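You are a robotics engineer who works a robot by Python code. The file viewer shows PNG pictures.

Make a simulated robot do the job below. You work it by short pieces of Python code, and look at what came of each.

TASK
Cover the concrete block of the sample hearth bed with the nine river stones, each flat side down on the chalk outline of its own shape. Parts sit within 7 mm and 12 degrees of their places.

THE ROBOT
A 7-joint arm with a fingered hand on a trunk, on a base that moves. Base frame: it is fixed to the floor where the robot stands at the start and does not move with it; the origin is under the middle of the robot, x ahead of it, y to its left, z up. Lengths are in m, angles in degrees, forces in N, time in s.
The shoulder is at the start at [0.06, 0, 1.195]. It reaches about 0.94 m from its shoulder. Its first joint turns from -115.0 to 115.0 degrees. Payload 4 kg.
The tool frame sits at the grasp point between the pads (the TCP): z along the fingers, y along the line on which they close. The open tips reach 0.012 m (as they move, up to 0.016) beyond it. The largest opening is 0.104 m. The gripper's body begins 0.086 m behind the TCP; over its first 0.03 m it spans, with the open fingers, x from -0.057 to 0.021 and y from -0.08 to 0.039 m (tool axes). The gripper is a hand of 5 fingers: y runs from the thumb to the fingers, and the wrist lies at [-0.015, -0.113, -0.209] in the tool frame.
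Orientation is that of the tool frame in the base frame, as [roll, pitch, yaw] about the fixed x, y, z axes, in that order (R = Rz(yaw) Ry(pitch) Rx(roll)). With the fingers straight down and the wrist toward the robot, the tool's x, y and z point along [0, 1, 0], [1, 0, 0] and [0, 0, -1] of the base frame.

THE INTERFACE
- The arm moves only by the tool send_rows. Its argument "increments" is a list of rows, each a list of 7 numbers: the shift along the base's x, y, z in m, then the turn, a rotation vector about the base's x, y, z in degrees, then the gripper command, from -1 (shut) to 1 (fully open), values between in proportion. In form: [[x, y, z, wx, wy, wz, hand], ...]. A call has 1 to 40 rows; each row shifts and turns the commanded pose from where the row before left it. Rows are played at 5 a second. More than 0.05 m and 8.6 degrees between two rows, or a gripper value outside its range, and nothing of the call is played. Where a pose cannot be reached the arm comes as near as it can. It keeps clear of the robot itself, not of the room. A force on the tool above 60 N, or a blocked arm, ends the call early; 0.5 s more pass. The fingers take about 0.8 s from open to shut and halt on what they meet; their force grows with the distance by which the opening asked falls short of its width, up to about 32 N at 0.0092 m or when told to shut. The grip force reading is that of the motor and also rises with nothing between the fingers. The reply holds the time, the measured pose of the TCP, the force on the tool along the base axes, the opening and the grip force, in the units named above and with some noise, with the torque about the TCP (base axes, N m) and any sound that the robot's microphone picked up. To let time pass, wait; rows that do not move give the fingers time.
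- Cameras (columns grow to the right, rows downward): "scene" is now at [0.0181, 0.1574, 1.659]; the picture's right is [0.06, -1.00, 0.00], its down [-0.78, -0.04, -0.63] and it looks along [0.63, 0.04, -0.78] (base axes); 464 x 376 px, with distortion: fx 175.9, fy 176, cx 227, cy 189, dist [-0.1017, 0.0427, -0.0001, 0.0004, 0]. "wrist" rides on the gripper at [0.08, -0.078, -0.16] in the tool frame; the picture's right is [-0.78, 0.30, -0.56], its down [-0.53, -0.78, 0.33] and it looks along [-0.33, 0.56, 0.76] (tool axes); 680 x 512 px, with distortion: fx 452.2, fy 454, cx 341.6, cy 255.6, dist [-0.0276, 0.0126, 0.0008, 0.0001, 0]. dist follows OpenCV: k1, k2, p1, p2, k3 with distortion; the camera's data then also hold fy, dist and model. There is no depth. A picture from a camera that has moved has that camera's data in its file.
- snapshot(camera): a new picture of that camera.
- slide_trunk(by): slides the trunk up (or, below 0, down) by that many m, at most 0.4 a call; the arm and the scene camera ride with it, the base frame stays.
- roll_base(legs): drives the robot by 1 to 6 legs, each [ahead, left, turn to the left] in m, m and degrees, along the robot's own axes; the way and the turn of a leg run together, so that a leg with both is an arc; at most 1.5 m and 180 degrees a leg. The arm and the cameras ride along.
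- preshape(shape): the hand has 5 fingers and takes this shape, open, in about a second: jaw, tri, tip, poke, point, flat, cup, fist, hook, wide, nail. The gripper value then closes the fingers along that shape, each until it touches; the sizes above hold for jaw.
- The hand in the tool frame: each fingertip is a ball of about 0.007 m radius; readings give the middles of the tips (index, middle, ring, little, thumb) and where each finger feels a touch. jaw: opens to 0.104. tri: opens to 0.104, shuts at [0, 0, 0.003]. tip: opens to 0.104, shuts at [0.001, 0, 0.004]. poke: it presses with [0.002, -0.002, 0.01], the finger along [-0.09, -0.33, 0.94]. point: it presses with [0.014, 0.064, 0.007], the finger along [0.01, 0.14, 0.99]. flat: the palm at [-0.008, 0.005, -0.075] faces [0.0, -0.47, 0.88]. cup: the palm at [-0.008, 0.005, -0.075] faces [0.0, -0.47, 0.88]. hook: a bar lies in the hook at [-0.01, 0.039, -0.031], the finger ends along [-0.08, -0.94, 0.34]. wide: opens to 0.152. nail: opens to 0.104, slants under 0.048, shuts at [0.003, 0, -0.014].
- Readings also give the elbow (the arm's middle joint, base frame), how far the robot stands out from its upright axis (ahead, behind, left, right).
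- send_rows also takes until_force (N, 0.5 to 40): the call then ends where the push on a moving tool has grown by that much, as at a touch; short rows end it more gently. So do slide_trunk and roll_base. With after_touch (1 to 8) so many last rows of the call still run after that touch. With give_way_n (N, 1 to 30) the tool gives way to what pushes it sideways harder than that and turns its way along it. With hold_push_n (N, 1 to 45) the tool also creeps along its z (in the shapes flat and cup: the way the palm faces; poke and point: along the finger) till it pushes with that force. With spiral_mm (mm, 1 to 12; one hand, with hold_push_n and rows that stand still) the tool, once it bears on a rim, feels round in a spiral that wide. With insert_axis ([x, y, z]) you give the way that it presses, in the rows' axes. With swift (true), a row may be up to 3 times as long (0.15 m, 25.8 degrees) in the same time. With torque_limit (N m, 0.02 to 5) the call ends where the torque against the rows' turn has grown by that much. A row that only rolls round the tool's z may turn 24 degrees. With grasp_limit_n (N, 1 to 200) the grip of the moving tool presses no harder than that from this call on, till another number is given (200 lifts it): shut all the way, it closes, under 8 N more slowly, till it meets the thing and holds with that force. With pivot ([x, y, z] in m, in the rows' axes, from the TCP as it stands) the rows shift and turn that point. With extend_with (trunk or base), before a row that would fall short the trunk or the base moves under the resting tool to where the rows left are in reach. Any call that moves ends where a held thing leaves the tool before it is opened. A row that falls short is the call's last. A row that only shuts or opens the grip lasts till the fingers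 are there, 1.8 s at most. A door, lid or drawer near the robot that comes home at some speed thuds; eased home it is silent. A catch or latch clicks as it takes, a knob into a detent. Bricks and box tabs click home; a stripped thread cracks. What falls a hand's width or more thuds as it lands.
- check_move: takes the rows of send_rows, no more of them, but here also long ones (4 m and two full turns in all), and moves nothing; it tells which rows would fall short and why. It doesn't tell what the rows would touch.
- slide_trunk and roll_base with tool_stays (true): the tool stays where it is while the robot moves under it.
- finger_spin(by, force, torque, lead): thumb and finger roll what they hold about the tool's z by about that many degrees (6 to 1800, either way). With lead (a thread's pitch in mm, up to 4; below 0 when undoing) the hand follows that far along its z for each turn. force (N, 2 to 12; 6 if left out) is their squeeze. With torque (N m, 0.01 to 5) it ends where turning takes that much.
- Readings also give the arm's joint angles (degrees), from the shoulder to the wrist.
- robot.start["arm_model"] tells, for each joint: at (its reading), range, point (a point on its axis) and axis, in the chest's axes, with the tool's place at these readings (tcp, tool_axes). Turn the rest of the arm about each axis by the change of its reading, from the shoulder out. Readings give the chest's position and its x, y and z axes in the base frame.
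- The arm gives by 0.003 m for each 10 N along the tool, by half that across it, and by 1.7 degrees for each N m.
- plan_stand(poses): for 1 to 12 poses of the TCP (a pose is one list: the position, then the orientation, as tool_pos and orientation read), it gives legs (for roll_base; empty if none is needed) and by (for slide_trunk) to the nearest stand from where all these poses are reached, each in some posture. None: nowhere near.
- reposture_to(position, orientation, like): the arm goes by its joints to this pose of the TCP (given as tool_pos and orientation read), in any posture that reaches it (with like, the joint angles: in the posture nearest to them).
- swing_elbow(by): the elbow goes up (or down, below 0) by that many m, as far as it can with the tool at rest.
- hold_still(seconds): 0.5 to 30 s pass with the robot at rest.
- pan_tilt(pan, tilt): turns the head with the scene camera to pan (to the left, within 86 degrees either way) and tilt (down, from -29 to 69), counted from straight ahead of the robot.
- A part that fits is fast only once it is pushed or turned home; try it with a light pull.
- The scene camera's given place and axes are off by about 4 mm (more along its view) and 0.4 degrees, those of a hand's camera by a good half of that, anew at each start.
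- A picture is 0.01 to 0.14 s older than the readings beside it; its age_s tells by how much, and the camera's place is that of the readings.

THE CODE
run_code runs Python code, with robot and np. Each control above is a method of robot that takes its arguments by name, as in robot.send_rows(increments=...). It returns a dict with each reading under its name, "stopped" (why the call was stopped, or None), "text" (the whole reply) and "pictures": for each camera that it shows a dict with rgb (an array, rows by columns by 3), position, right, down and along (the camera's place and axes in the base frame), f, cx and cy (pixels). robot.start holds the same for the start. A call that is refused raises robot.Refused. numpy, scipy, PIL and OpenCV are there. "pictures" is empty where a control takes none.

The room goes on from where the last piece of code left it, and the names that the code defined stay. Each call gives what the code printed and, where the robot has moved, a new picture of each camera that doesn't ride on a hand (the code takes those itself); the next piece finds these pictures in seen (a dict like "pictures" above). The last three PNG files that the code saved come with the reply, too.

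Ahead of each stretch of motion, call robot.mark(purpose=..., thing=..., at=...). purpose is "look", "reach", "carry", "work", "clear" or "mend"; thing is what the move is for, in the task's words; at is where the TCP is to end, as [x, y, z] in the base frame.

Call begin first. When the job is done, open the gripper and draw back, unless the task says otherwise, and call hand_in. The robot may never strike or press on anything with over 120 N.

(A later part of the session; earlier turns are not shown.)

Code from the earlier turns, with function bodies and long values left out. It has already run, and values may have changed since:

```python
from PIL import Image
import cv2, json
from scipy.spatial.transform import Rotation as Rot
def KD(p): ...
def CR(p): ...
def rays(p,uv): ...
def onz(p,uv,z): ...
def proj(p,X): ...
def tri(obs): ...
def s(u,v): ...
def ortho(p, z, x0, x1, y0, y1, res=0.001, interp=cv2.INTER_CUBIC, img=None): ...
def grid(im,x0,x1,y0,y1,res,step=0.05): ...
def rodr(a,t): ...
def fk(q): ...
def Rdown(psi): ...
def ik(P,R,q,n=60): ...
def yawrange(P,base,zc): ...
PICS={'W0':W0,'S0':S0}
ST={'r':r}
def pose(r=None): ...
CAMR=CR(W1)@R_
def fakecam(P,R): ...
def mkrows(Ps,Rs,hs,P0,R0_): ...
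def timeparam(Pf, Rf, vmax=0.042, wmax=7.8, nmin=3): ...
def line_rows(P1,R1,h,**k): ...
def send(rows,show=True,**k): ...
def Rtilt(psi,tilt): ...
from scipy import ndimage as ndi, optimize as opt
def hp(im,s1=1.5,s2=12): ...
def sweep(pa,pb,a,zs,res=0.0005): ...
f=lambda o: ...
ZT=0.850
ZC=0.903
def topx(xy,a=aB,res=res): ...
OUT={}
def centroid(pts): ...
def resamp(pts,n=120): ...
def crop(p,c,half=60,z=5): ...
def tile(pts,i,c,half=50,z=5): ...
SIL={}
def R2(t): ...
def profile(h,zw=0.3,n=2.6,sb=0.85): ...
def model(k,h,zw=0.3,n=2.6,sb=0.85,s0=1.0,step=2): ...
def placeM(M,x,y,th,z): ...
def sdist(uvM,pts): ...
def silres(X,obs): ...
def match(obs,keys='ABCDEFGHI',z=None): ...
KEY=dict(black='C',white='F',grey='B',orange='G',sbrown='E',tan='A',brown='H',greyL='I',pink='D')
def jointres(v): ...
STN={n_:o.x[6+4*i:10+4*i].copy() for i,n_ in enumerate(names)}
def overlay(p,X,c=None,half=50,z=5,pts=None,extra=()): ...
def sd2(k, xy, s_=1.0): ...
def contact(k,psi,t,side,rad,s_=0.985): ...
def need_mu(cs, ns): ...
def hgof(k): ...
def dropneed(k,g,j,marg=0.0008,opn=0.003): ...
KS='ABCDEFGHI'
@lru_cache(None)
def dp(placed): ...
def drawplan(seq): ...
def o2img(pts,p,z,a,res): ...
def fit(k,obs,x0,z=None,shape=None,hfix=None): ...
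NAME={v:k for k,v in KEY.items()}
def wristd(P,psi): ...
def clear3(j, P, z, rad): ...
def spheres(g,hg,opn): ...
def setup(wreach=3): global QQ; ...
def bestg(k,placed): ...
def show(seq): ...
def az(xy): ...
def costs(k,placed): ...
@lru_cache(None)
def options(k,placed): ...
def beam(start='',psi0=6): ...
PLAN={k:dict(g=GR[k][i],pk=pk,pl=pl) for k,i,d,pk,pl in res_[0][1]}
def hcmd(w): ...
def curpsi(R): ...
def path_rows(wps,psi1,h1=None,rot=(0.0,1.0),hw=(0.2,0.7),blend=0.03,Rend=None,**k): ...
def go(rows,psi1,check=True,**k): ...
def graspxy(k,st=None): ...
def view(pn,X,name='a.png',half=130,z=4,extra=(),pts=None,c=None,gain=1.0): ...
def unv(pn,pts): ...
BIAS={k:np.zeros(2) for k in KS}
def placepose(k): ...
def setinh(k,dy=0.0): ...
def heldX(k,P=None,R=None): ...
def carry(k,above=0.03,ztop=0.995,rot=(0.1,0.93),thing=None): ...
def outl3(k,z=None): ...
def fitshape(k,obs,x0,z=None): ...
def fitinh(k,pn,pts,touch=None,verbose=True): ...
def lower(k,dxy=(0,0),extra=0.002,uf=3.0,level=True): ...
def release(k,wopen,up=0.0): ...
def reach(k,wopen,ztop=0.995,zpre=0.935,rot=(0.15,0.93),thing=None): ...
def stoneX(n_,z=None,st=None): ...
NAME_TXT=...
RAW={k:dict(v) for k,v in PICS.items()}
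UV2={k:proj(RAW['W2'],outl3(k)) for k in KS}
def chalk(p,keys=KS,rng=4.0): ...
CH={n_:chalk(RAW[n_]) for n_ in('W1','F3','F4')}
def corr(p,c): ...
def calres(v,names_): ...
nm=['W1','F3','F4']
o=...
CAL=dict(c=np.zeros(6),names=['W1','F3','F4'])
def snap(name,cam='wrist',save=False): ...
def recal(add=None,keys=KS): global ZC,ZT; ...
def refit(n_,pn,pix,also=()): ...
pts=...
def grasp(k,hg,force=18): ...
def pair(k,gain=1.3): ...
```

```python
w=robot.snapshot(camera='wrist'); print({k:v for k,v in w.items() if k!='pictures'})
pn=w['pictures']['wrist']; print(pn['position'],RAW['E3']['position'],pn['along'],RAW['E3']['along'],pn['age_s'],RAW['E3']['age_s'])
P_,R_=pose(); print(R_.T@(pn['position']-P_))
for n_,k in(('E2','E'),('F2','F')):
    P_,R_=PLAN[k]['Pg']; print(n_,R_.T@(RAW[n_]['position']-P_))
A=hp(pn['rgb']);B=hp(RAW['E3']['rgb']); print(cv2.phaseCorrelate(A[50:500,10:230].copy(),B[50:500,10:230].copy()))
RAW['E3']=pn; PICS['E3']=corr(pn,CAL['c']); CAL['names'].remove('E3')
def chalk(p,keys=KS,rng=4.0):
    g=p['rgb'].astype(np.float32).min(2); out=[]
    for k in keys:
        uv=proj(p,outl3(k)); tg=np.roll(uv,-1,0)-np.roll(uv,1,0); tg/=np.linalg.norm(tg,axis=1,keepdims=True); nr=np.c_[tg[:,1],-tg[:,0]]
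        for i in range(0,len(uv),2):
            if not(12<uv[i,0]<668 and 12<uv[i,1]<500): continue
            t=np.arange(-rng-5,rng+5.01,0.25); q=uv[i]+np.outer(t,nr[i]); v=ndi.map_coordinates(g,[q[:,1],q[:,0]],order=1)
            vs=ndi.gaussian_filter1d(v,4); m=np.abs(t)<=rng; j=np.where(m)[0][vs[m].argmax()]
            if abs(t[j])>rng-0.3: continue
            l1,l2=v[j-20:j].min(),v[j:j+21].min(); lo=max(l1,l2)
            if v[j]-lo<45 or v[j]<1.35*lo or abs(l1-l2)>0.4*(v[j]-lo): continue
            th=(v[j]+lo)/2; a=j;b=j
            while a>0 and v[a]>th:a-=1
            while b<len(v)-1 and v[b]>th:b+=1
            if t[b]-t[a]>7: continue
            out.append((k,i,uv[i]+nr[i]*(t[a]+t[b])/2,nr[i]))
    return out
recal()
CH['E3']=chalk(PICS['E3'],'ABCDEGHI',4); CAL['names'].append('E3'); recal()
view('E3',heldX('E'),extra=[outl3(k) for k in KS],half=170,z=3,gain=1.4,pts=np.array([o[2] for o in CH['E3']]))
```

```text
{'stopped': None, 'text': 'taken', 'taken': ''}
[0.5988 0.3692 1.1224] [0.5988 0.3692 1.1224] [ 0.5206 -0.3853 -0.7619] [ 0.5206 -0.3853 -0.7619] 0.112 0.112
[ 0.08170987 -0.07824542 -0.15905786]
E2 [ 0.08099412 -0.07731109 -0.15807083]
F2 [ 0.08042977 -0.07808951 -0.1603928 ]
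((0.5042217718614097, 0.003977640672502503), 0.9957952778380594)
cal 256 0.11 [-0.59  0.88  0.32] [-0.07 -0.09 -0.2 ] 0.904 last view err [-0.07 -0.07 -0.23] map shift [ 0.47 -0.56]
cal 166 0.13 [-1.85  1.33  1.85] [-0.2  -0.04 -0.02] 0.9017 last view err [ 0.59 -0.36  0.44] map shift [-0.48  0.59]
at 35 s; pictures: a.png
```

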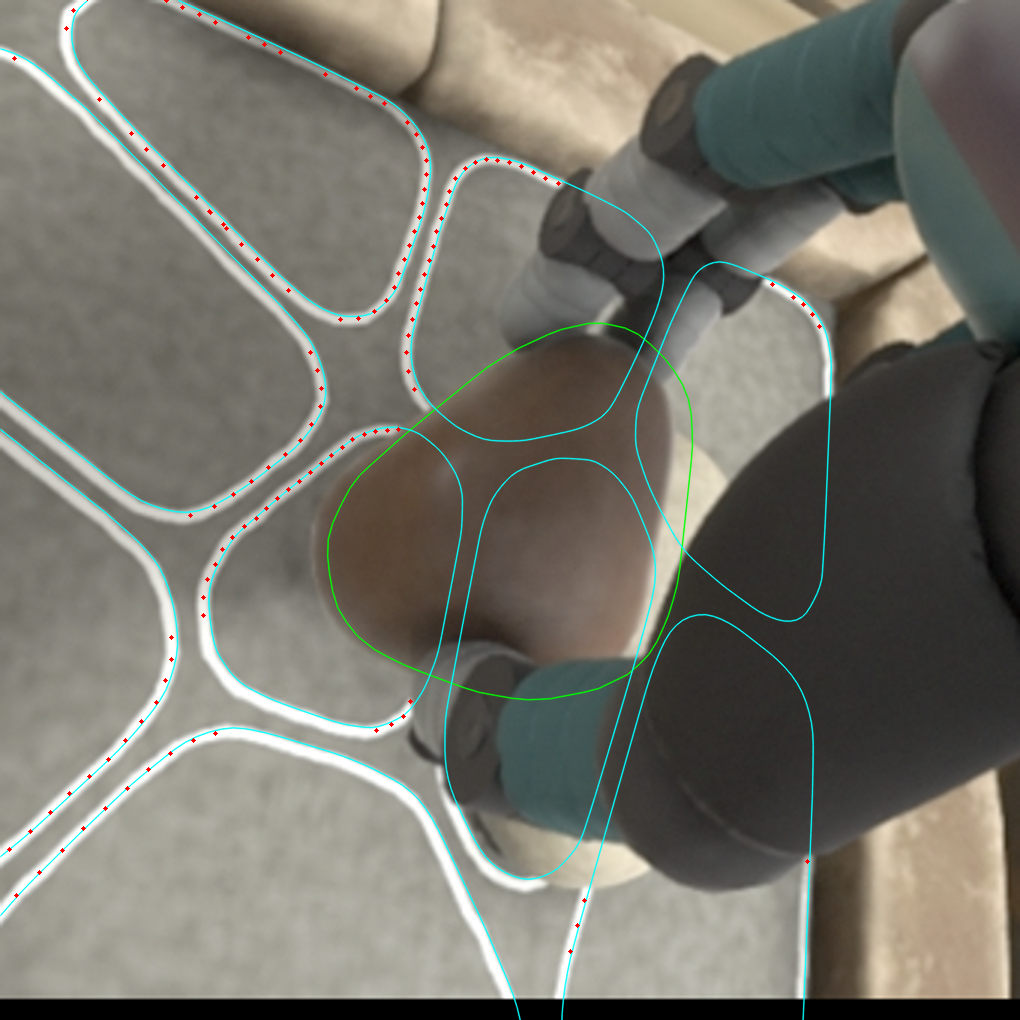

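```python
VE={}
def viewcorr(n_,c,e):
    p=corr(RAW[n_],c); M=CR(p)@Rot.from_rotvec(e[3:],degrees=True).as_matrix().T
    p.update(position=p['position']+e[:3],right=M[0],down=M[1],along=M[2]); return p
def calres(v,names_):
    c=v[:6]; zc=v[6]; e=v[7:13]; w2=viewcorr('W2',c,e); Xs={k:onz(w2,UV2[k],zc) for k in KS}; out=[e[:3]/0.0008,e[3:]/0.08]
    for j,n_ in enumerate(names_):
        e=v[13+6*j:19+6*j]; p=viewcorr(n_,c,e)
        X=np.array([Xs[k][i] for k,i,_,_ in CH[n_]]); q=np.array([o[2] for o in CH[n_]]); nr=np.array([o[3] for o in CH[n_]])
        d=((proj(p,X)-q)*nr).sum(1); out+= [np.sign(d)*np.sqrt(2*(np.sqrt(1+(d/0.6)**2)-1))*0.6,e[:3]/0.0008,e[3:]/0.08]
    out+=[c[:3]/0.0015,c[3:]/0.2]
    return np.concatenate(out)
def recal(add=None,keys=KS):
    global ZC,ZT
    if add:
        CH[add]=chalk(PICS[add],keys,4)
        if len(CH[add])>25 and add not in CAL['names']: CAL['names'].append(add)
    nm=CAL['names']; al=['W2']+nm
    x0=np.r_[CAL['c'],ZC,np.concatenate([VE.get(n_,np.zeros(6)) for n_ in al])]
    o=opt.least_squares(calres,x0,args=(nm,),x_scale=np.r_[[.001]*3,[.1]*3,.001,([.001]*3+[.1]*3)*len(al)],max_nfev=15)
    CAL['c']=o.x[:6]; ZC=float(o.x[6]); ZT=ZC-0.0518
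    for j,n_ in enumerate(al): VE[n_]=o.x[7+6*j:13+6*j]
    for n_ in RAW:
        if n_[0]!='S': PICS[n_]=viewcorr(n_,CAL['c'],VE.get(n_,np.zeros(6)))
    sh=[]
    for k in KS:
        X=onz(PICS['W2'],UV2[k],ZC)[:,:2]; c=centroid(X); sh.append(c-OUT[k]['c']); OUT[k].update(poly=X,c=c,loc=X-c)
    print('cal',nm[-1],len(CH[nm[-1]]),np.median(np.abs(o.fun)).round(2),(o.x[:3]*1000).round(2),o.x[3:6].round(2),round(ZC,4),'view err',(o.x[-6:-3]*1000).round(2),o.x[-3:].round(2),'map shift',(np.mean(sh,0)*1000).round(2))
recal()
for n_ in VE: print(n_,(VE[n_][:3]*1000).round(1),VE[n_][3:].round(2))
pts=unv('E3',[(590,333),(630,343),(660,375),(672,420),(668,480),(657,550),(640,620),(625,655),(400,660),(360,640),(330,605),(314,555),(318,505),(345,468),(400,432),(460,392),(520,355),(555,338)])
fitinh('E','E3',pts,ST['r']['touch']); P,R,psi=placepose('E'); print(P,Rot.from_matrix(R).as_euler('xyz',degrees=True),psi,pose()[0])
view('E3',heldX('E'),extra=[outl3(k) for k in KS],half=170,z=3,gain=1.4,pts=pts)
```

```text
cal E3 166 0.12 [-0.47  0.51  0.34] [-0.17 -0.02 -0.05] 0.9038 view err [ 0.47 -0.12  0.32] [-0.02 -0.05  0.01] map shift [0.11 0.13]
W2 [-0.5  0.1  0.2] [0.01 0.04 0.01]
W1 [-0.  0.  0.] [ 0. -0.  0.]
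F3 [ 0.2  0.  -0.1] [0.01 0.   0.02]
F4 [-0.1 -0.  -0.4] [-0.    0.01 -0.04]
E3 [ 0.5 -0.1  0.3] [-0.02 -0.05  0.01]
in hand change mm [0.1 1.  0.1] deg [-0.  -0.4  5.4] h 0.0342 rms 1.01 touch [-1.1 -0.1  0. ]
[0.66636154 0.28021418 0.92732133] [179.81977996  -0.37604599  90.37384623] 0.3738462265108571 [0.669  0.2802 0.9635]
at 35 s; pictures: a.png
```

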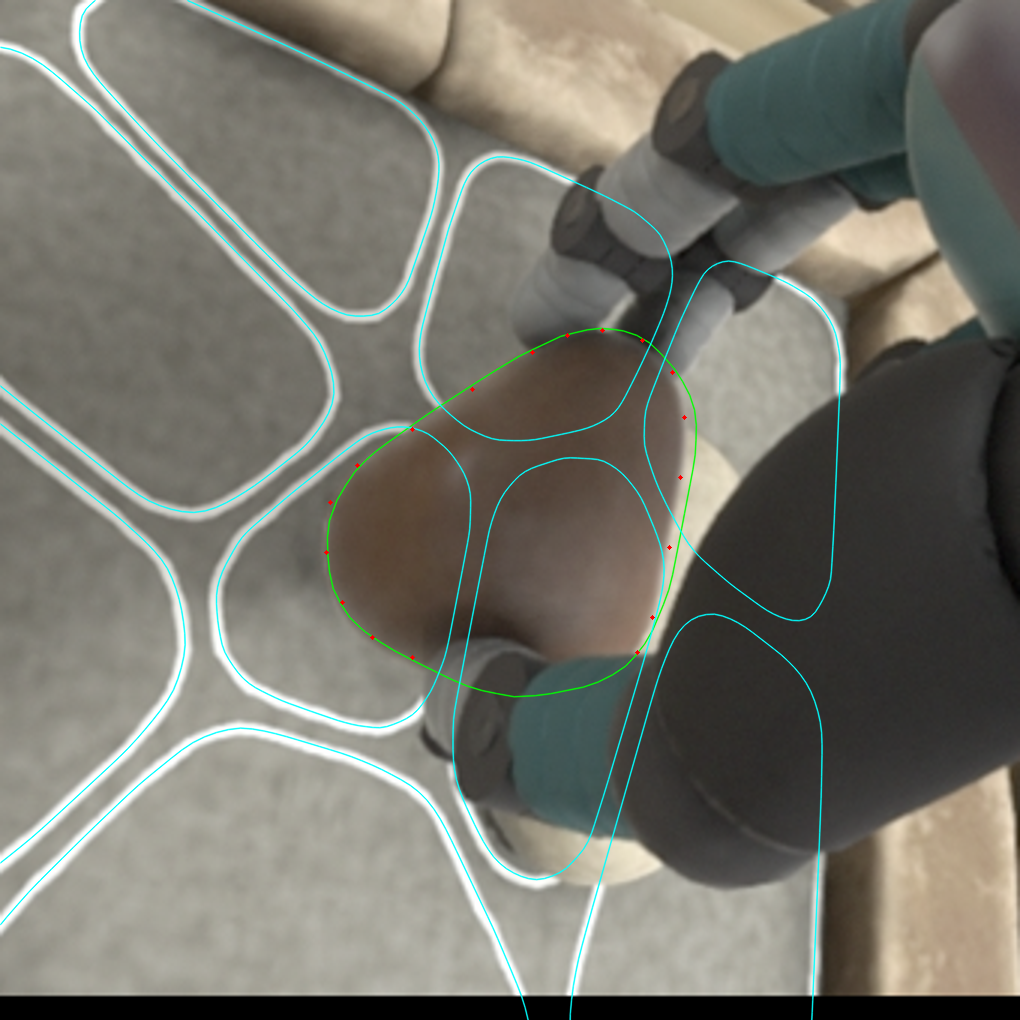

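```python
BIAS['E']=np.array([-0.0005,0.0])
PLACED={}
def setX(k): 
    st=PLACED.get(k,np.r_[OUT[k]['c'],0,STN[NAME[k]][3]]); return stoneX(NAME[k],ZC,st)
r=lower('E',level=False); print(r['touch'])
p=snap('E4'); recal('E4','ABCDGHI'); view('E4',setX('E'),extra=[outl3(k) for k in KS],half=130,z=4,gain=1.4)
```

```text
target [0.6659 0.2802 0.9273] 0.4 9
{'clock': 37.6, 'stopped': None, 'tool_pos': [0.6648, 0.2811, 0.9253], 'orientation': [179.9, -0.1, 90.3], 'ft_force': [0.2, 0.8, 0.7], 'grip_width': 0.0407, 'grasp_force': 18.2, 'joint angles': [6.3, 40.6, 16.0, 121.1, 40.8, -23.7, -35.2]}
[[0.0056, 0.0218, 0.0037], [-0.0074, 0.0262, 0.0044], None, None, [0.0013, -0.0252, 0.0029]]
cal E4 203 0.12 [-0.83  0.38  0.69] [-0.17 -0.   -0.03] 0.9036 view err [ 0.94  0.59 -0.  ] [ 0.05 -0.   -0.01] map shift [-0.41  0.03]
at 38 s; pictures: scene, a.png
```

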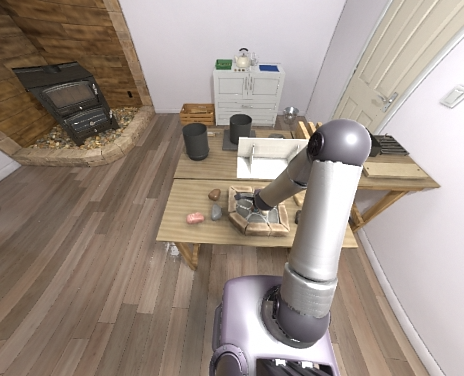

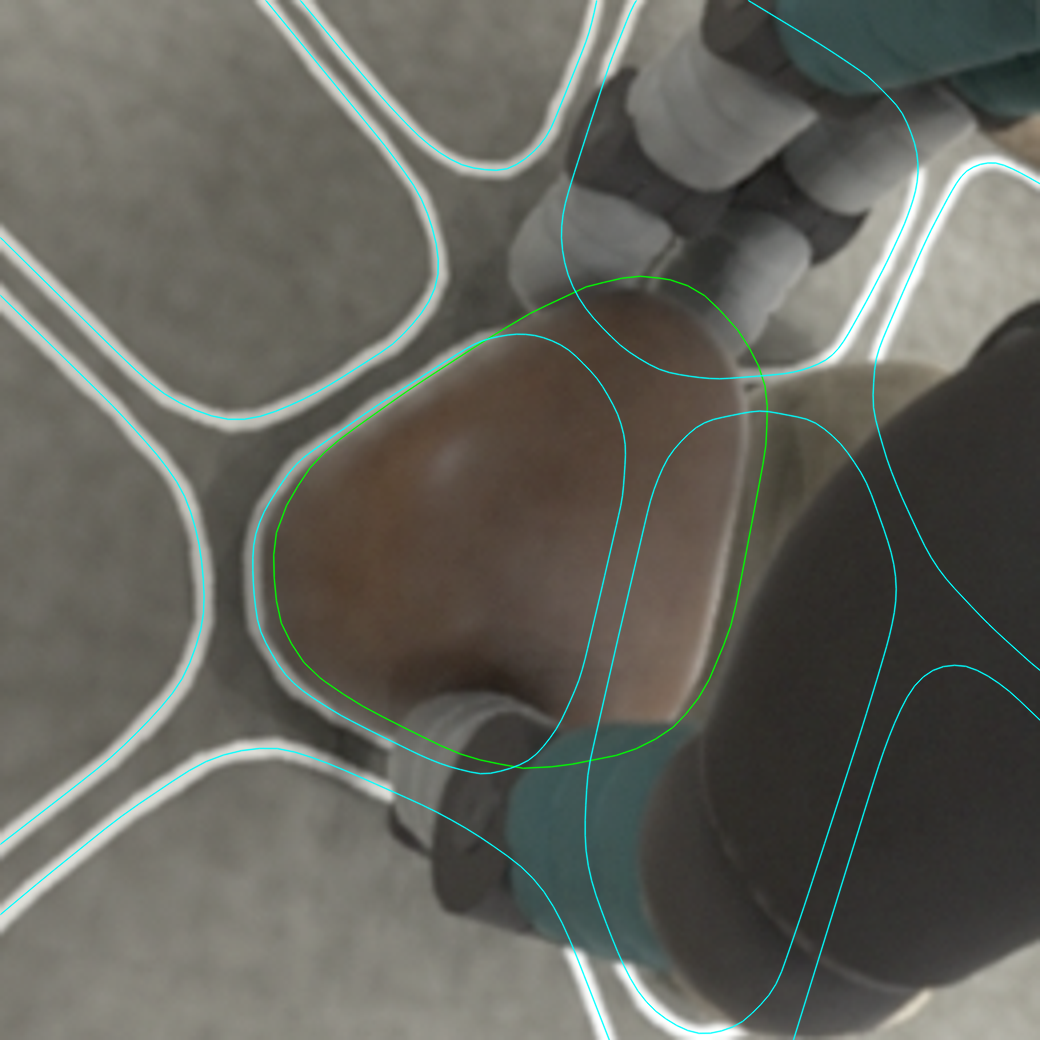

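```python
def settle(rows): return rows+[[0,0,0,0,0,0,rows[-1][6]]]
def reach(k,wopen,ztop=0.995,zpre=0.938,rot=(0.15,0.93),thing=None):
    xy,psi,loc=graspxy(k); P0,_=pose()
    robot.mark(purpose="reach",thing=NAME_TXT[k],at=[*map(float,xy),0.879])
    rows,_=path_rows([[P0[0],P0[1],ztop],[xy[0],xy[1],ztop-0.01],[*xy,zpre]],psi,hcmd(wopen),rot=rot,hw=(0.3,0.7),blend=[0.03,0.04])
    print(len(rows),xy,psi); return go(rows,psi)
def release(k,wopen):
    P0,_=pose(); robot.mark(purpose="clear",thing=NAME_TXT[k],at=(P0+[0,0,0.04]).tolist())
    r=go([[0,0,0,0,0,0,hcmd(wopen)]],ST['psi'],check=False); print([r['fingertips'][i] for i in(0,1,4)],r.get('touch')); snap(k+'5'); return r
r=release('E',0.059)
view('E5',setX('E'),'b.png',extra=[outl3(k) for k in KS],half=130,z=4,gain=1.4)
if not r.get('touch'):
    r=reach('B',0.072,zpre=0.942)
    p=snap('B1'); view('B1',stoneX('grey'),gain=1.2)
```

```text
{'clock': 39.0, 'stopped': None, 'tool_pos': [0.6635, 0.2793, 0.9254], 'orientation': [-180.0, -0.1, 90.3], 'ft_force': [-0.3, 0.1, -0.2], 'grip_width': 0.0605, 'grasp_force': 0.1, 'joint angles': [6.3, 40.7, 15.9, 121.1, 40.7, -23.6, -35.1]}
[[0.0089, 0.0373, 0.0045], [-0.0094, 0.0382, 0.0028], [-0.001, -0.0381, 0.0035]] None
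15 [ 0.86788185 -0.13297765] 3.474050759558679
{'clock': 43.3, 'stopped': None, 'tool_pos': [0.871, -0.1324, 0.9408], 'orientation': [180.0, -0.2, 93.5], 'ft_force': [-0.3, -0.2, 0.6], 'grip_width': 0.0731, 'grasp_force': 0.0, 'joint angles': [41.3, 69.0, 7.3, 50.0, 27.5, 34.2, -57.1]}
at 43 s; pictures: scene, b.png, a.png
```

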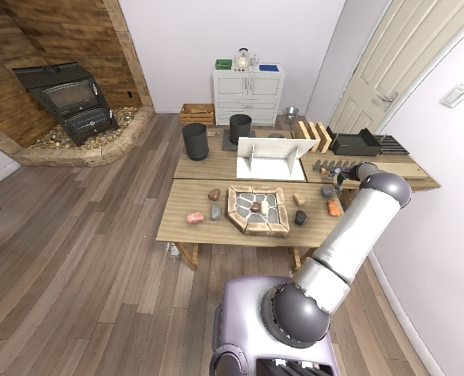

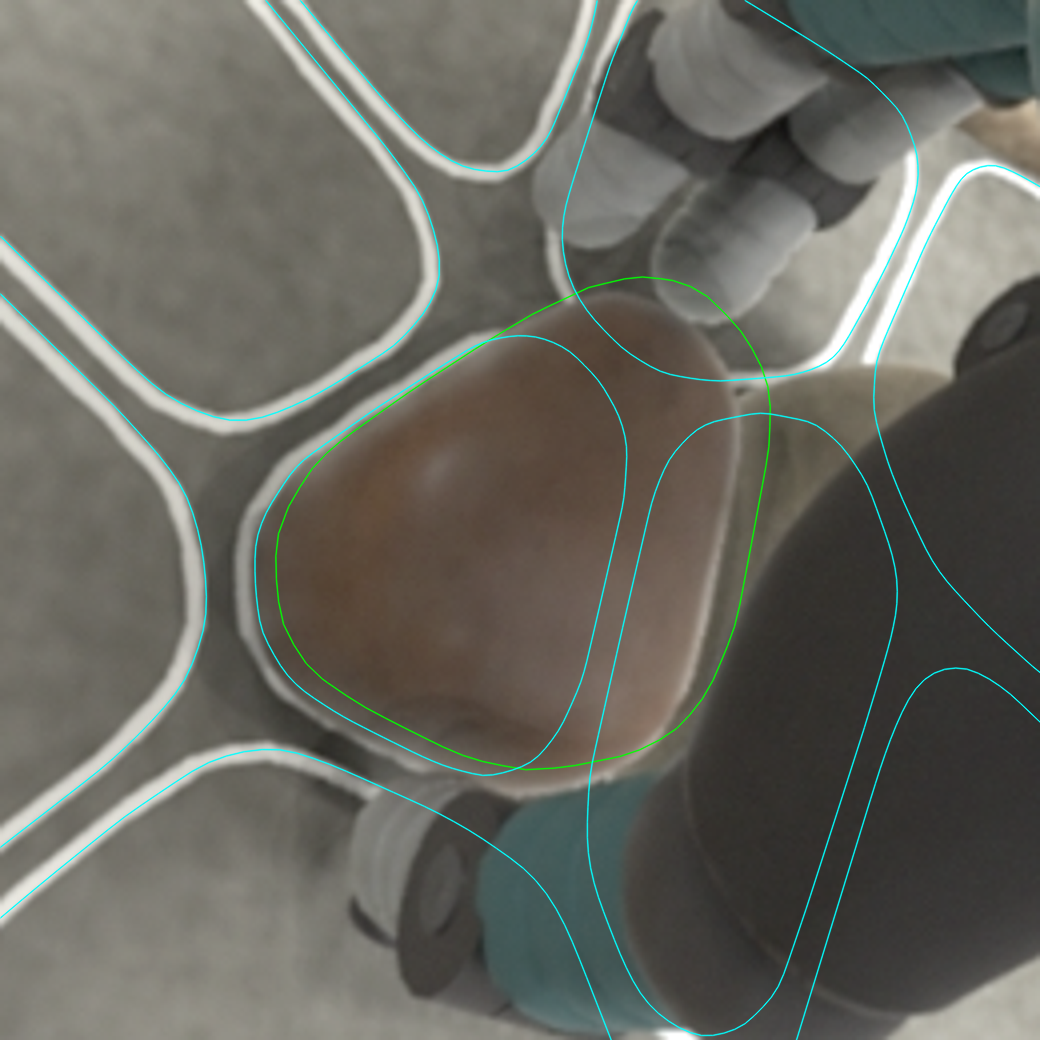

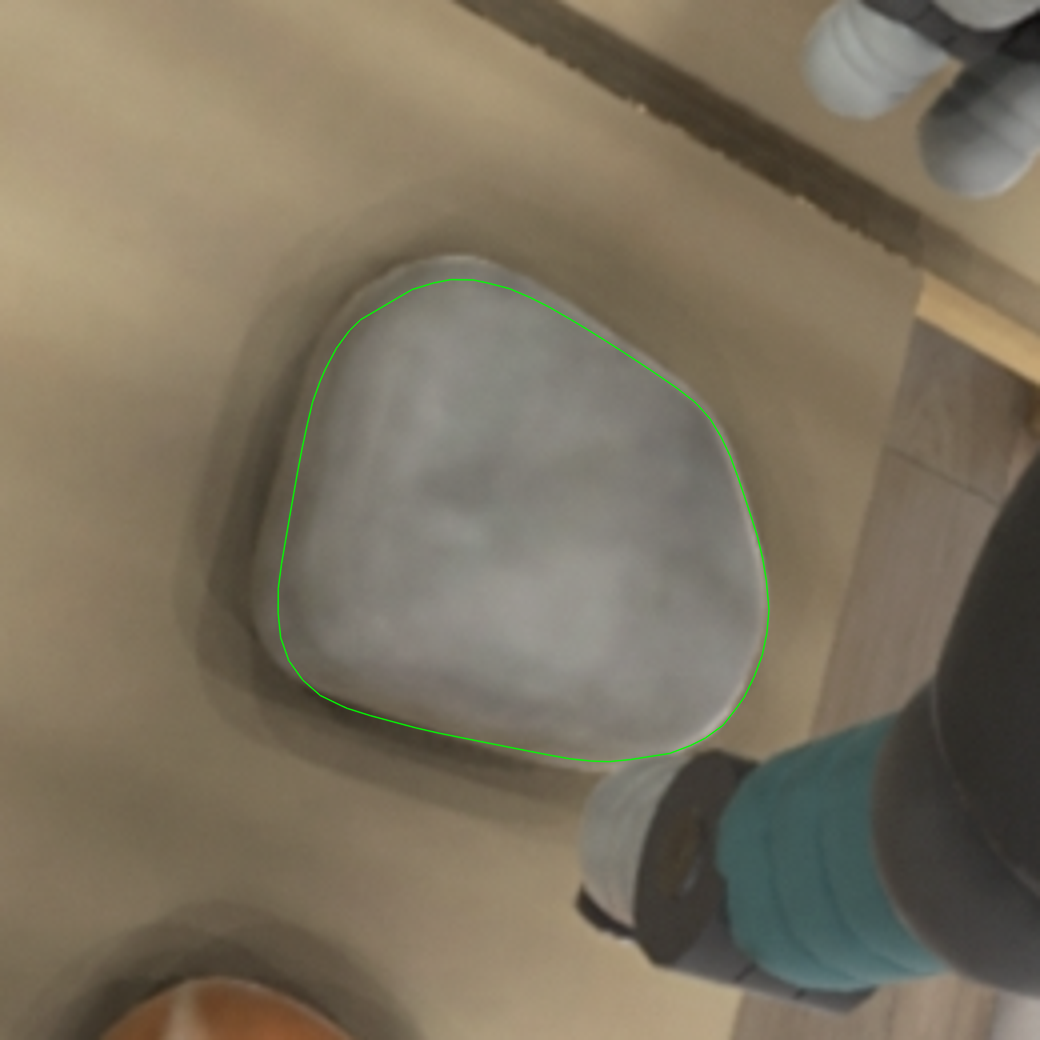

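```python
print(RAW['E4']['position'],RAW['E5']['position'],RAW['F4']['position'],RAW['F5']['position'],RAW['W2']['position'],RAW['W3']['position'])
CT=np.array([0.0812,-0.0778,-0.1595])
P_,R_=pose(); print(P_,RAW['B1']['position']-R_@CT)
pts=refit('grey','B1',[(455,255),(500,265),(560,300),(640,352),(700,398),(730,445),(755,520),(770,595),(763,660),(735,718),(695,750),(590,770),(520,760),(430,735),(340,708),(285,675),(257,625),(256,560),(275,470),(300,380),(335,315),(390,270)])
u=match([('B1',pts)],'BCH'); print([(k,round(float(e),2),np.round(v,4).tolist()) for e,k,v in u[:4]])
view('B1',stoneX('grey'),pts=pts,gain=1.2)
```

```text
[0.5857 0.36   1.0856] [0.5859 0.3609 1.0842] [0.5949 0.1554 1.0844] [0.5949 0.1553 1.0847] [0.6541 0.3    1.2536] [0.6542 0.2999 1.2536]
[ 0.871  -0.1324  0.9408] [ 0.87127801 -0.13384276  0.94111753]
grey [0.8675, -0.1302, 101.0, 0.045, 0.3931, 4.4855, 1.0245] 0.62 moved [-1.2  2.7] -2.5
[('B', 1.04, [0.8671, -0.1299, 100.2353, 0.0507]), ('H', 2.81, [0.8692, -0.1319, 210.2237, 0.0399]), ('B', 4.66, [0.8675, -0.1294, -78.7004, 0.0534]), ('C', 5.66, [0.8696, -0.1334, 79.0882, 0.0386])]
at 43 s; pictures: a.png
```

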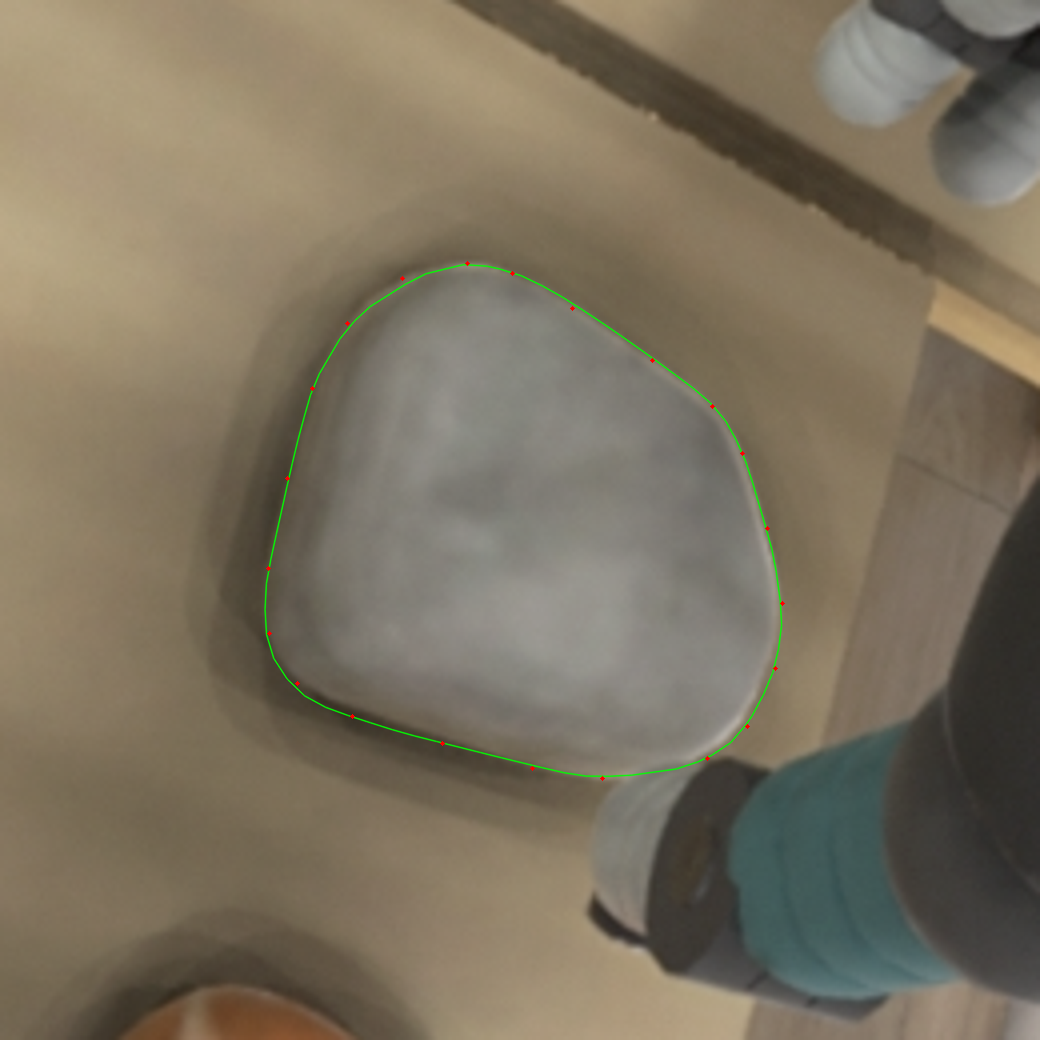

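```python
CT=np.array([0.0805,-0.078,-0.1597])
def sync(p):
    R=CR(p).T@CAMR; ST['P']=np.array(p['position'])-R@CT; ST['R']=R
def pose(r=None): return ST['P'].copy(),ST['R'].copy()
sync(RAW['B1']); print(pose()[0],Rot.from_matrix(pose()[1]).as_euler('xyz',degrees=True))
def send(rows,show=True,**k):
    r=robot.send_rows(increments=rows,**k); ST['r']=r
    ST['pic']=robot.snapshot(camera='wrist')['pictures']['wrist']; sync(ST['pic'])
    if show: print({q:r.get(q) for q in('clock','stopped','tool_pos','orientation','ft_force','grip_width','grasp_force','joint angles')},'cam tcp',ST['P'].round(4))
    return r
def snap(name,cam='wrist',save=False):
    RAW[name]=ST['pic'] if cam=='wrist' else robot.snapshot(camera=cam)['pictures'][cam]
    PICS[name]=corr(RAW[name],CAL['c']) if cam=='wrist' else RAW[name]
    if save: Image.fromarray(PICS[name]['rgb']).save(name+'.png')
    return PICS[name]
def carry(k,above=0.04,ztop=1.0,rot=(0.1,0.93)):
    P,R,psi=placepose(k); P0,_=pose()
    robot.mark(purpose="carry",thing=NAME_TXT[k],at=P.tolist())
    rows,_=path_rows([[P0[0],P0[1],ztop],[P[0],P[1],max(ztop,P[2]+above+0.012)],P+[0,0,above]],psi,None,rot=rot,blend=[0.05,0.015])
    print(len(rows)); return go(settle(rows),psi)
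def reach(k,wopen,ztop=0.995,zpre=0.94,rot=(0.15,0.93)):
    xy,psi,loc=graspxy(k); P0,_=pose()
    robot.mark(purpose="reach",thing=NAME_TXT[k],at=[*map(float,xy),0.879])
    rows,_=path_rows([[P0[0],P0[1],ztop],[xy[0],xy[1],ztop-0.01],[*xy,zpre]],psi,hcmd(wopen),rot=rot,hw=(0.3,0.7),blend=[0.03,0.04])
    print(len(rows),xy,psi); return go(settle(rows),psi)
DONE='FE'
def after_carry(k,gain=1.3):
    print(ST['r'].get('touch')); snap(k+'3'); recal(k+'3',[j for j in KS if j not in DONE])
    view(k+'3',heldX(k),extra=[outl3(j) for j in KS if j not in DONE],half=130,z=4,gain=gain); pair(k)
if grasp('B',0.026):
    r=carry('B',above=0.038,ztop=1.005)
    if r: after_carry('B')
```

```text
[ 0.8714554  -0.13335398  0.9410353 ] [ 1.79990624e+02 -1.26590443e-01  9.34862490e+01]
{'clock': 46.8, 'stopped': None, 'tool_pos': [0.8639, -0.1306, 0.8822], 'orientation': [-179.9, 0.3, 91.4], 'ft_force': [-0.4, -0.7, -0.2], 'grip_width': 0.0448, 'grasp_force': 18.3, 'joint angles': [41.8, 73.9, 9.0, 51.4, 28.1, 27.1, -59.0]} cam tcp [ 0.8641 -0.1295  0.8829]
tips [[0.0094, 0.0329, 0.0038], [-0.0089, 0.0323, 0.0037], [0.0007, -0.0276, 0.0025]] touch [[0.0084, 0.0285, 0.0037], [-0.0074, 0.0272, 0.0038], None, None, [0.0013, -0.0226, 0.0033]]
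width 0.0504 planned 0.0514 dy 0.0025
17
{'clock': 51.4, 'stopped': None, 'tool_pos': [0.7334, 0.2647, 0.9713], 'orientation': [-179.9, 0.0, -9.9], 'ft_force': [0.0, -1.0, -3.3], 'grip_width': 0.0437, 'grasp_force': 17.8, 'joint angles': [-50.5, 77.1, -71.0, 76.4, 34.3, 74.8, 94.9]} cam tcp [0.7308 0.2657 0.9723]
[[0.0095, 0.0277, 0.0044], [-0.0081, 0.0268, 0.0043], None, None, [0.0014, -0.0229, 0.0035]]
cal B3 87 0.12 [-0.78  0.49  0.71] [-0.17 -0.01 -0.05] 0.9037 view err [-0.14  0.09 -0.82] [ 0.01 -0.02 -0.01] map shift [ 0.08 -0.1 ]
at 51 s; pictures: scene, a.png, b.png
```

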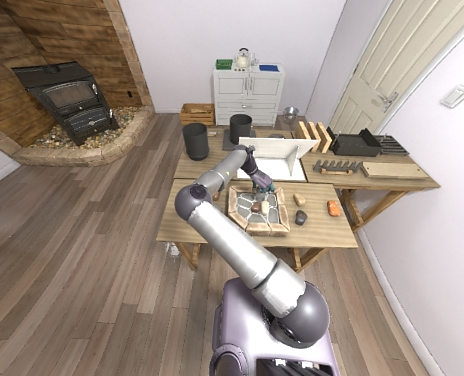

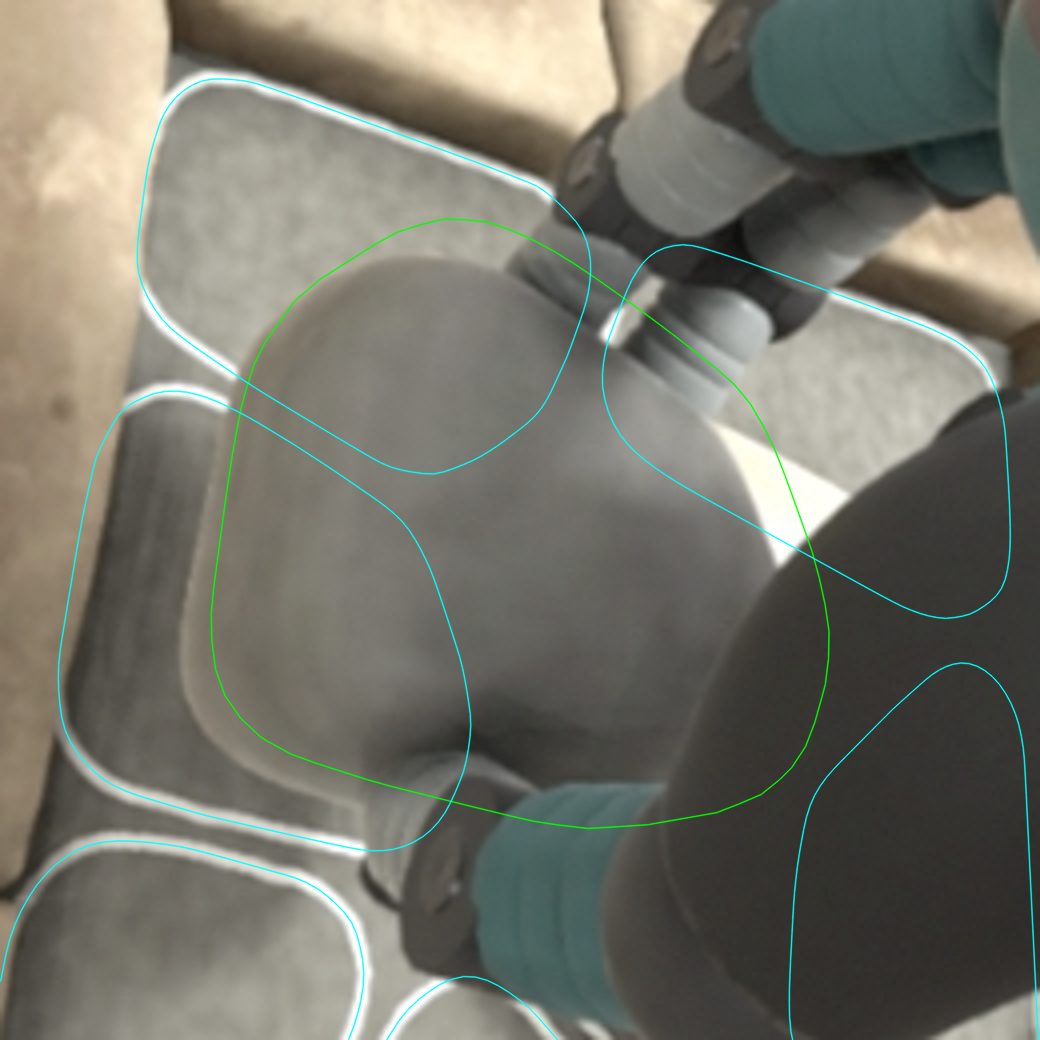

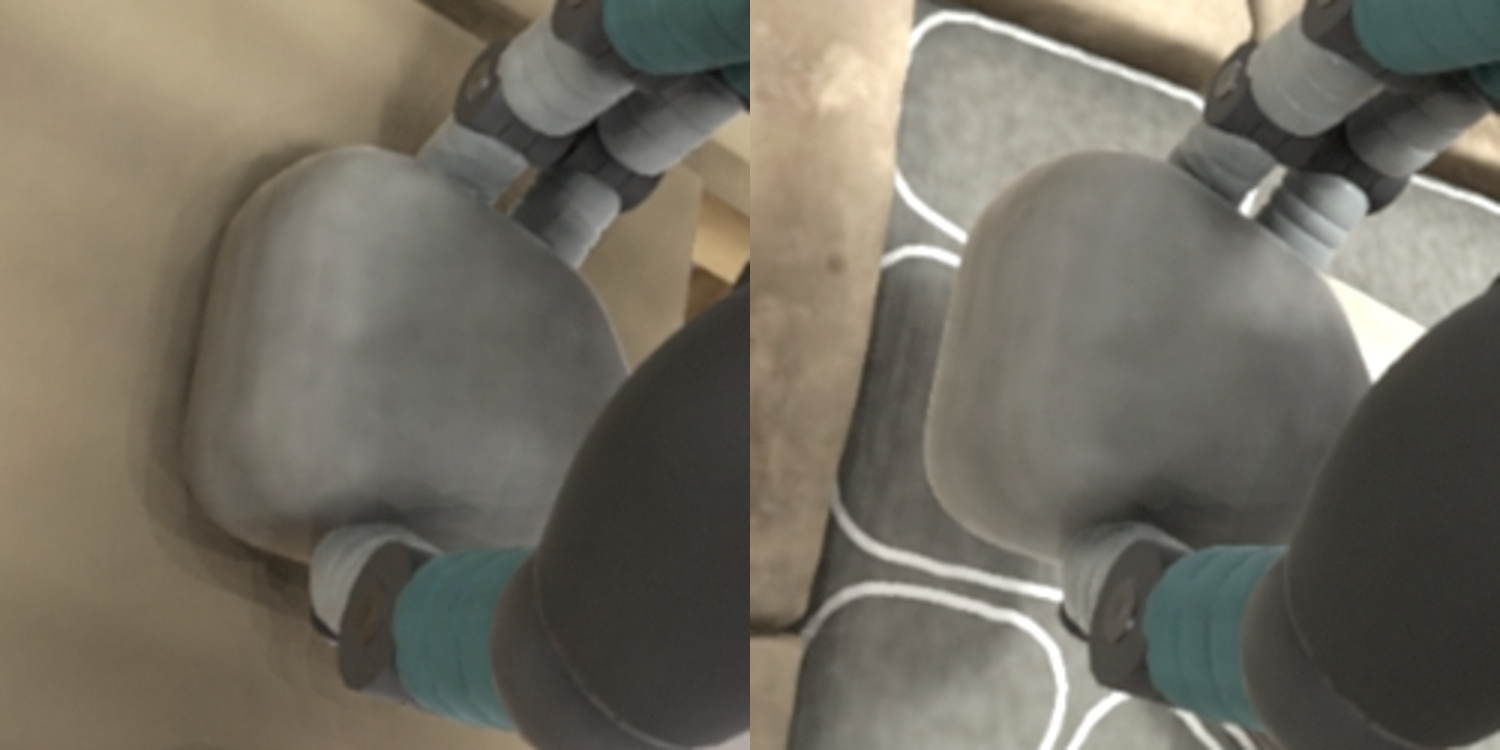

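```python
print('aimed',placepose('B')[0]+[0,0,0.038],'got',pose()[0])
def setinh(k,dy=0.0):
    P,R=PLAN[k]['Pg']; x,y,th,h=STN[NAME[k]]
    Rs=R.T@Rot.from_euler('z',th,degrees=True).as_matrix(); ts=R.T@(np.array([x,y,ZT])-P)
    mid=Rs@np.r_[graspxy(k)[2],0.025]+ts; ts=ts+[0,dy-mid[1],0]
    PLAN[k]['inh']=(Rs,ts); PLAN[k]['inh0']=(Rs,ts)
setinh('B',0.0025)
pts=unv('B3',[(420,257),(470,260),(510,274),(560,305),(630,355),(690,398),(730,440),(758,500),(775,560),(355,808),(290,787),(235,758),(197,715),(181,660),(187,590),(205,500),(225,410),(255,345),(305,297),(365,267)])
def doinh(k,pix,gain=1.3):
    pts=unv(k+'3',pix) if not isinstance(pix,np.ndarray) else pix
    v=fitinh(k,k+'3',pts,ST['r']['touch']); STN[NAME[k]][3]=v[6]
    P,R,psi=placepose(k); print(P,Rot.from_matrix(R).as_euler('xyz',degrees=True).round(1),round(psi,1),'now',pose()[0])
    view(k+'3',heldX(k),extra=[outl3(j) for j in KS if j not in DONE],half=130,z=4,gain=gain,pts=pts)
doinh('B',pts)
```

```text
aimed [0.73287813 0.26550253 0.97287858] got [0.7307803  0.2657286  0.97225212]
in hand change mm [ 0.6 -1.4  0.8] deg [-0.6  1.3 -0.2] h 0.0431 rms 0.81 touch [-0.6 -0.6 -2. ]
[0.73164967 0.2617207  0.93558047] [-179.3    1.7   -9.9] -99.9 now [0.7307803  0.2657286  0.97225212]
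at 51 s; pictures: a.png
```

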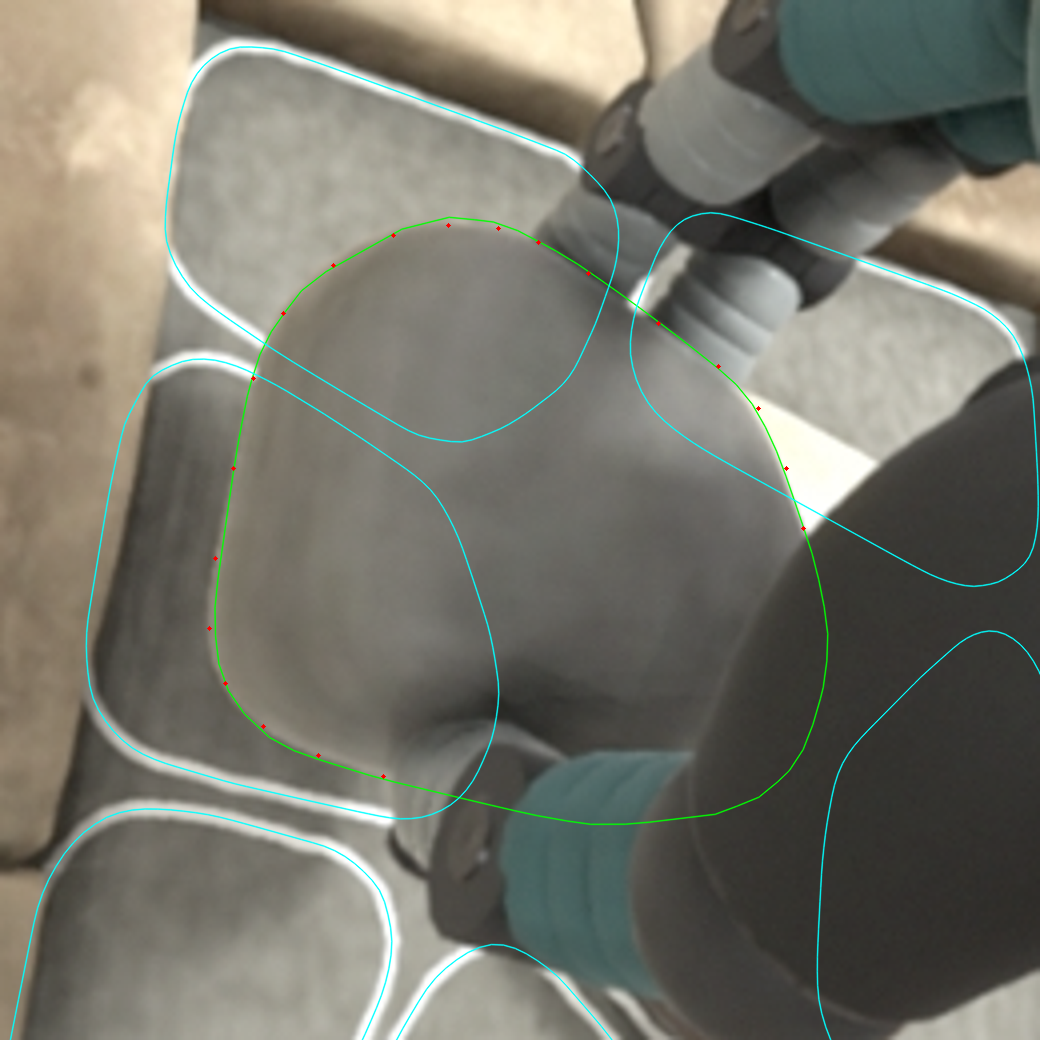

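```python
BIAS['B']=np.array([-0.0003,-0.0003])
def after_lower(k,gain=1.3):
    print(ST['r'].get('touch')); snap(k+'4'); recal(k+'4',[j for j in KS if j not in DONE and j!=k])
    view(k+'4',setX(k),extra=[outl3(j) for j in KS if j not in DONE],half=130,z=4,gain=gain)
r=lower('B',level=True); after_lower('B')
```

```text
target [0.7313 0.2614 0.9356] -99.9 9
{'clock': 53.9, 'stopped': None, 'tool_pos': [0.7345, 0.2618, 0.9345], 'orientation': [-179.6, 1.1, -10.1], 'ft_force': [-1.2, 0.0, -0.9], 'grip_width': 0.0439, 'grasp_force': 18.0, 'joint angles': [-48.4, 80.0, -68.0, 75.1, 35.7, 72.7, 95.6]} cam tcp [0.7312 0.2615 0.9343]
[[0.0095, 0.0281, 0.0033], [-0.0079, 0.0272, 0.004], None, None, [0.0009, -0.0223, 0.0033]]
cal B4 43 0.12 [-0.83  0.5   0.72] [-0.17 -0.01 -0.05] 0.9038 view err [ 0.26  0.02 -0.17] [-0.   -0.01 -0.  ] map shift [-0.07  0.01]
at 54 s; pictures: scene, a.png
```

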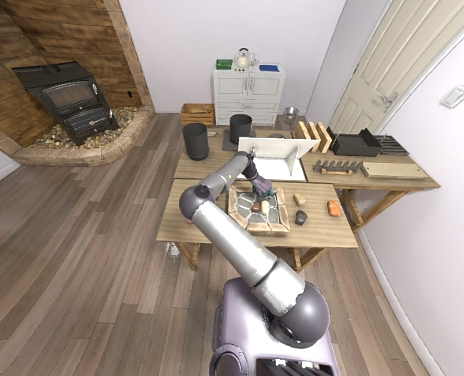

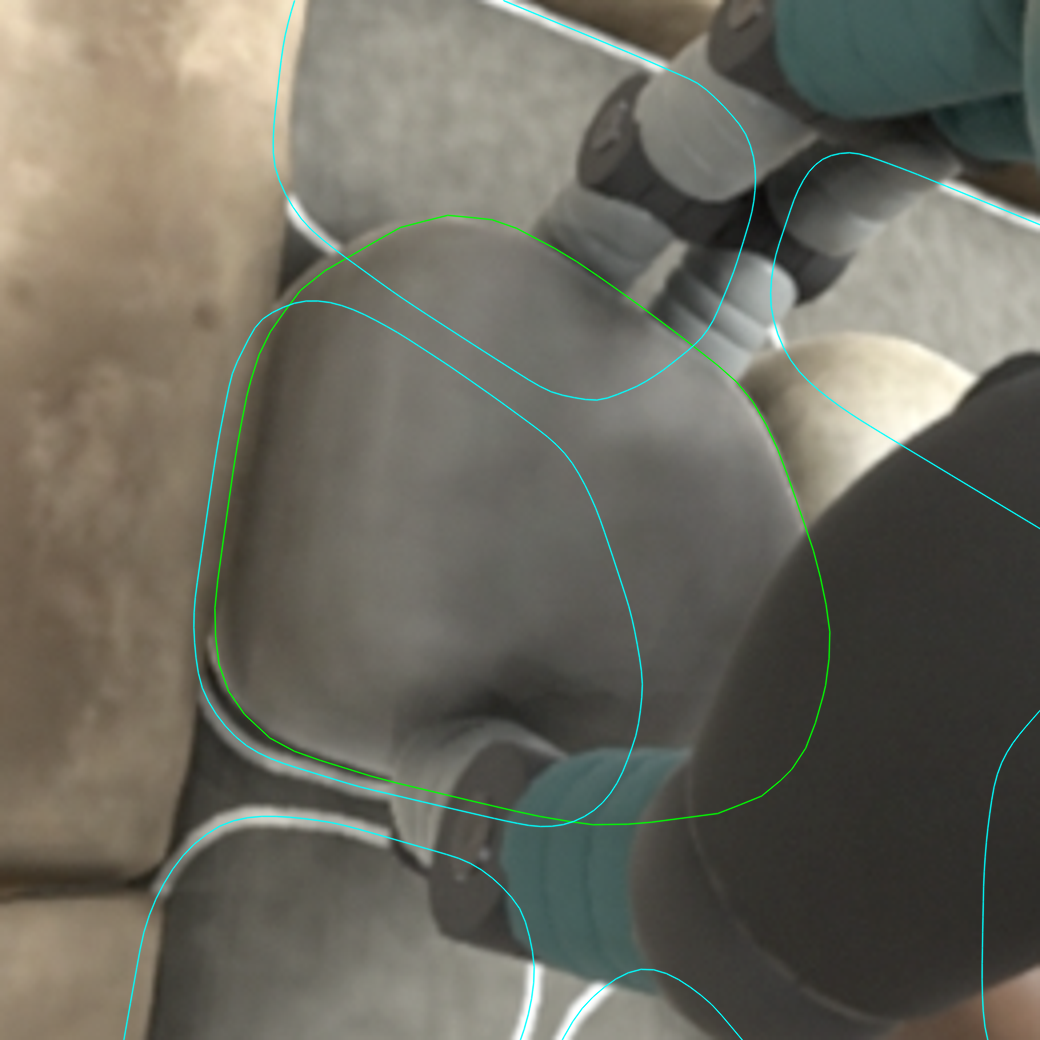

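```python
r=release('B',0.061); DONE+='B'
view('B5',setX('B'),'b.png',extra=[outl3(k) for k in 'ACG'],half=130,z=4,gain=1.3)
if not r.get('touch'):
    r=reach('A',0.065,ztop=1.0,zpre=0.945)
    p=snap('A1'); view('A1',stoneX('tan'),gain=1.1)
```

```text
{'clock': 55.3, 'stopped': None, 'tool_pos': [0.7342, 0.2619, 0.9333], 'orientation': [-179.6, 1.1, -10.0], 'ft_force': [-0.8, 0.6, 0.3], 'grip_width': 0.0631, 'grasp_force': 0.1, 'joint angles': [-48.3, 80.1, -67.9, 74.8, 35.7, 72.8, 95.7]} cam tcp [0.7336 0.2623 0.9332]
[[0.0095, 0.0379, 0.0038], [-0.0089, 0.0388, 0.0038], [-0.0003, -0.0387, 0.0025]] None
10 [0.78221676 0.04223926] -53.805466523309974
{'clock': 58.0, 'stopped': None, 'tool_pos': [0.7813, 0.0404, 0.9459], 'orientation': [180.0, 0.2, 36.4], 'ft_force': [0.4, 0.0, -0.2], 'grip_width': 0.0666, 'grasp_force': 0.0, 'joint angles': [-19.5, 61.1, -48.4, 92.0, 33.9, 17.8, 28.3]} cam tcp [0.7815 0.0397 0.9456]
at 58 s; pictures: scene, b.png, a.png
```

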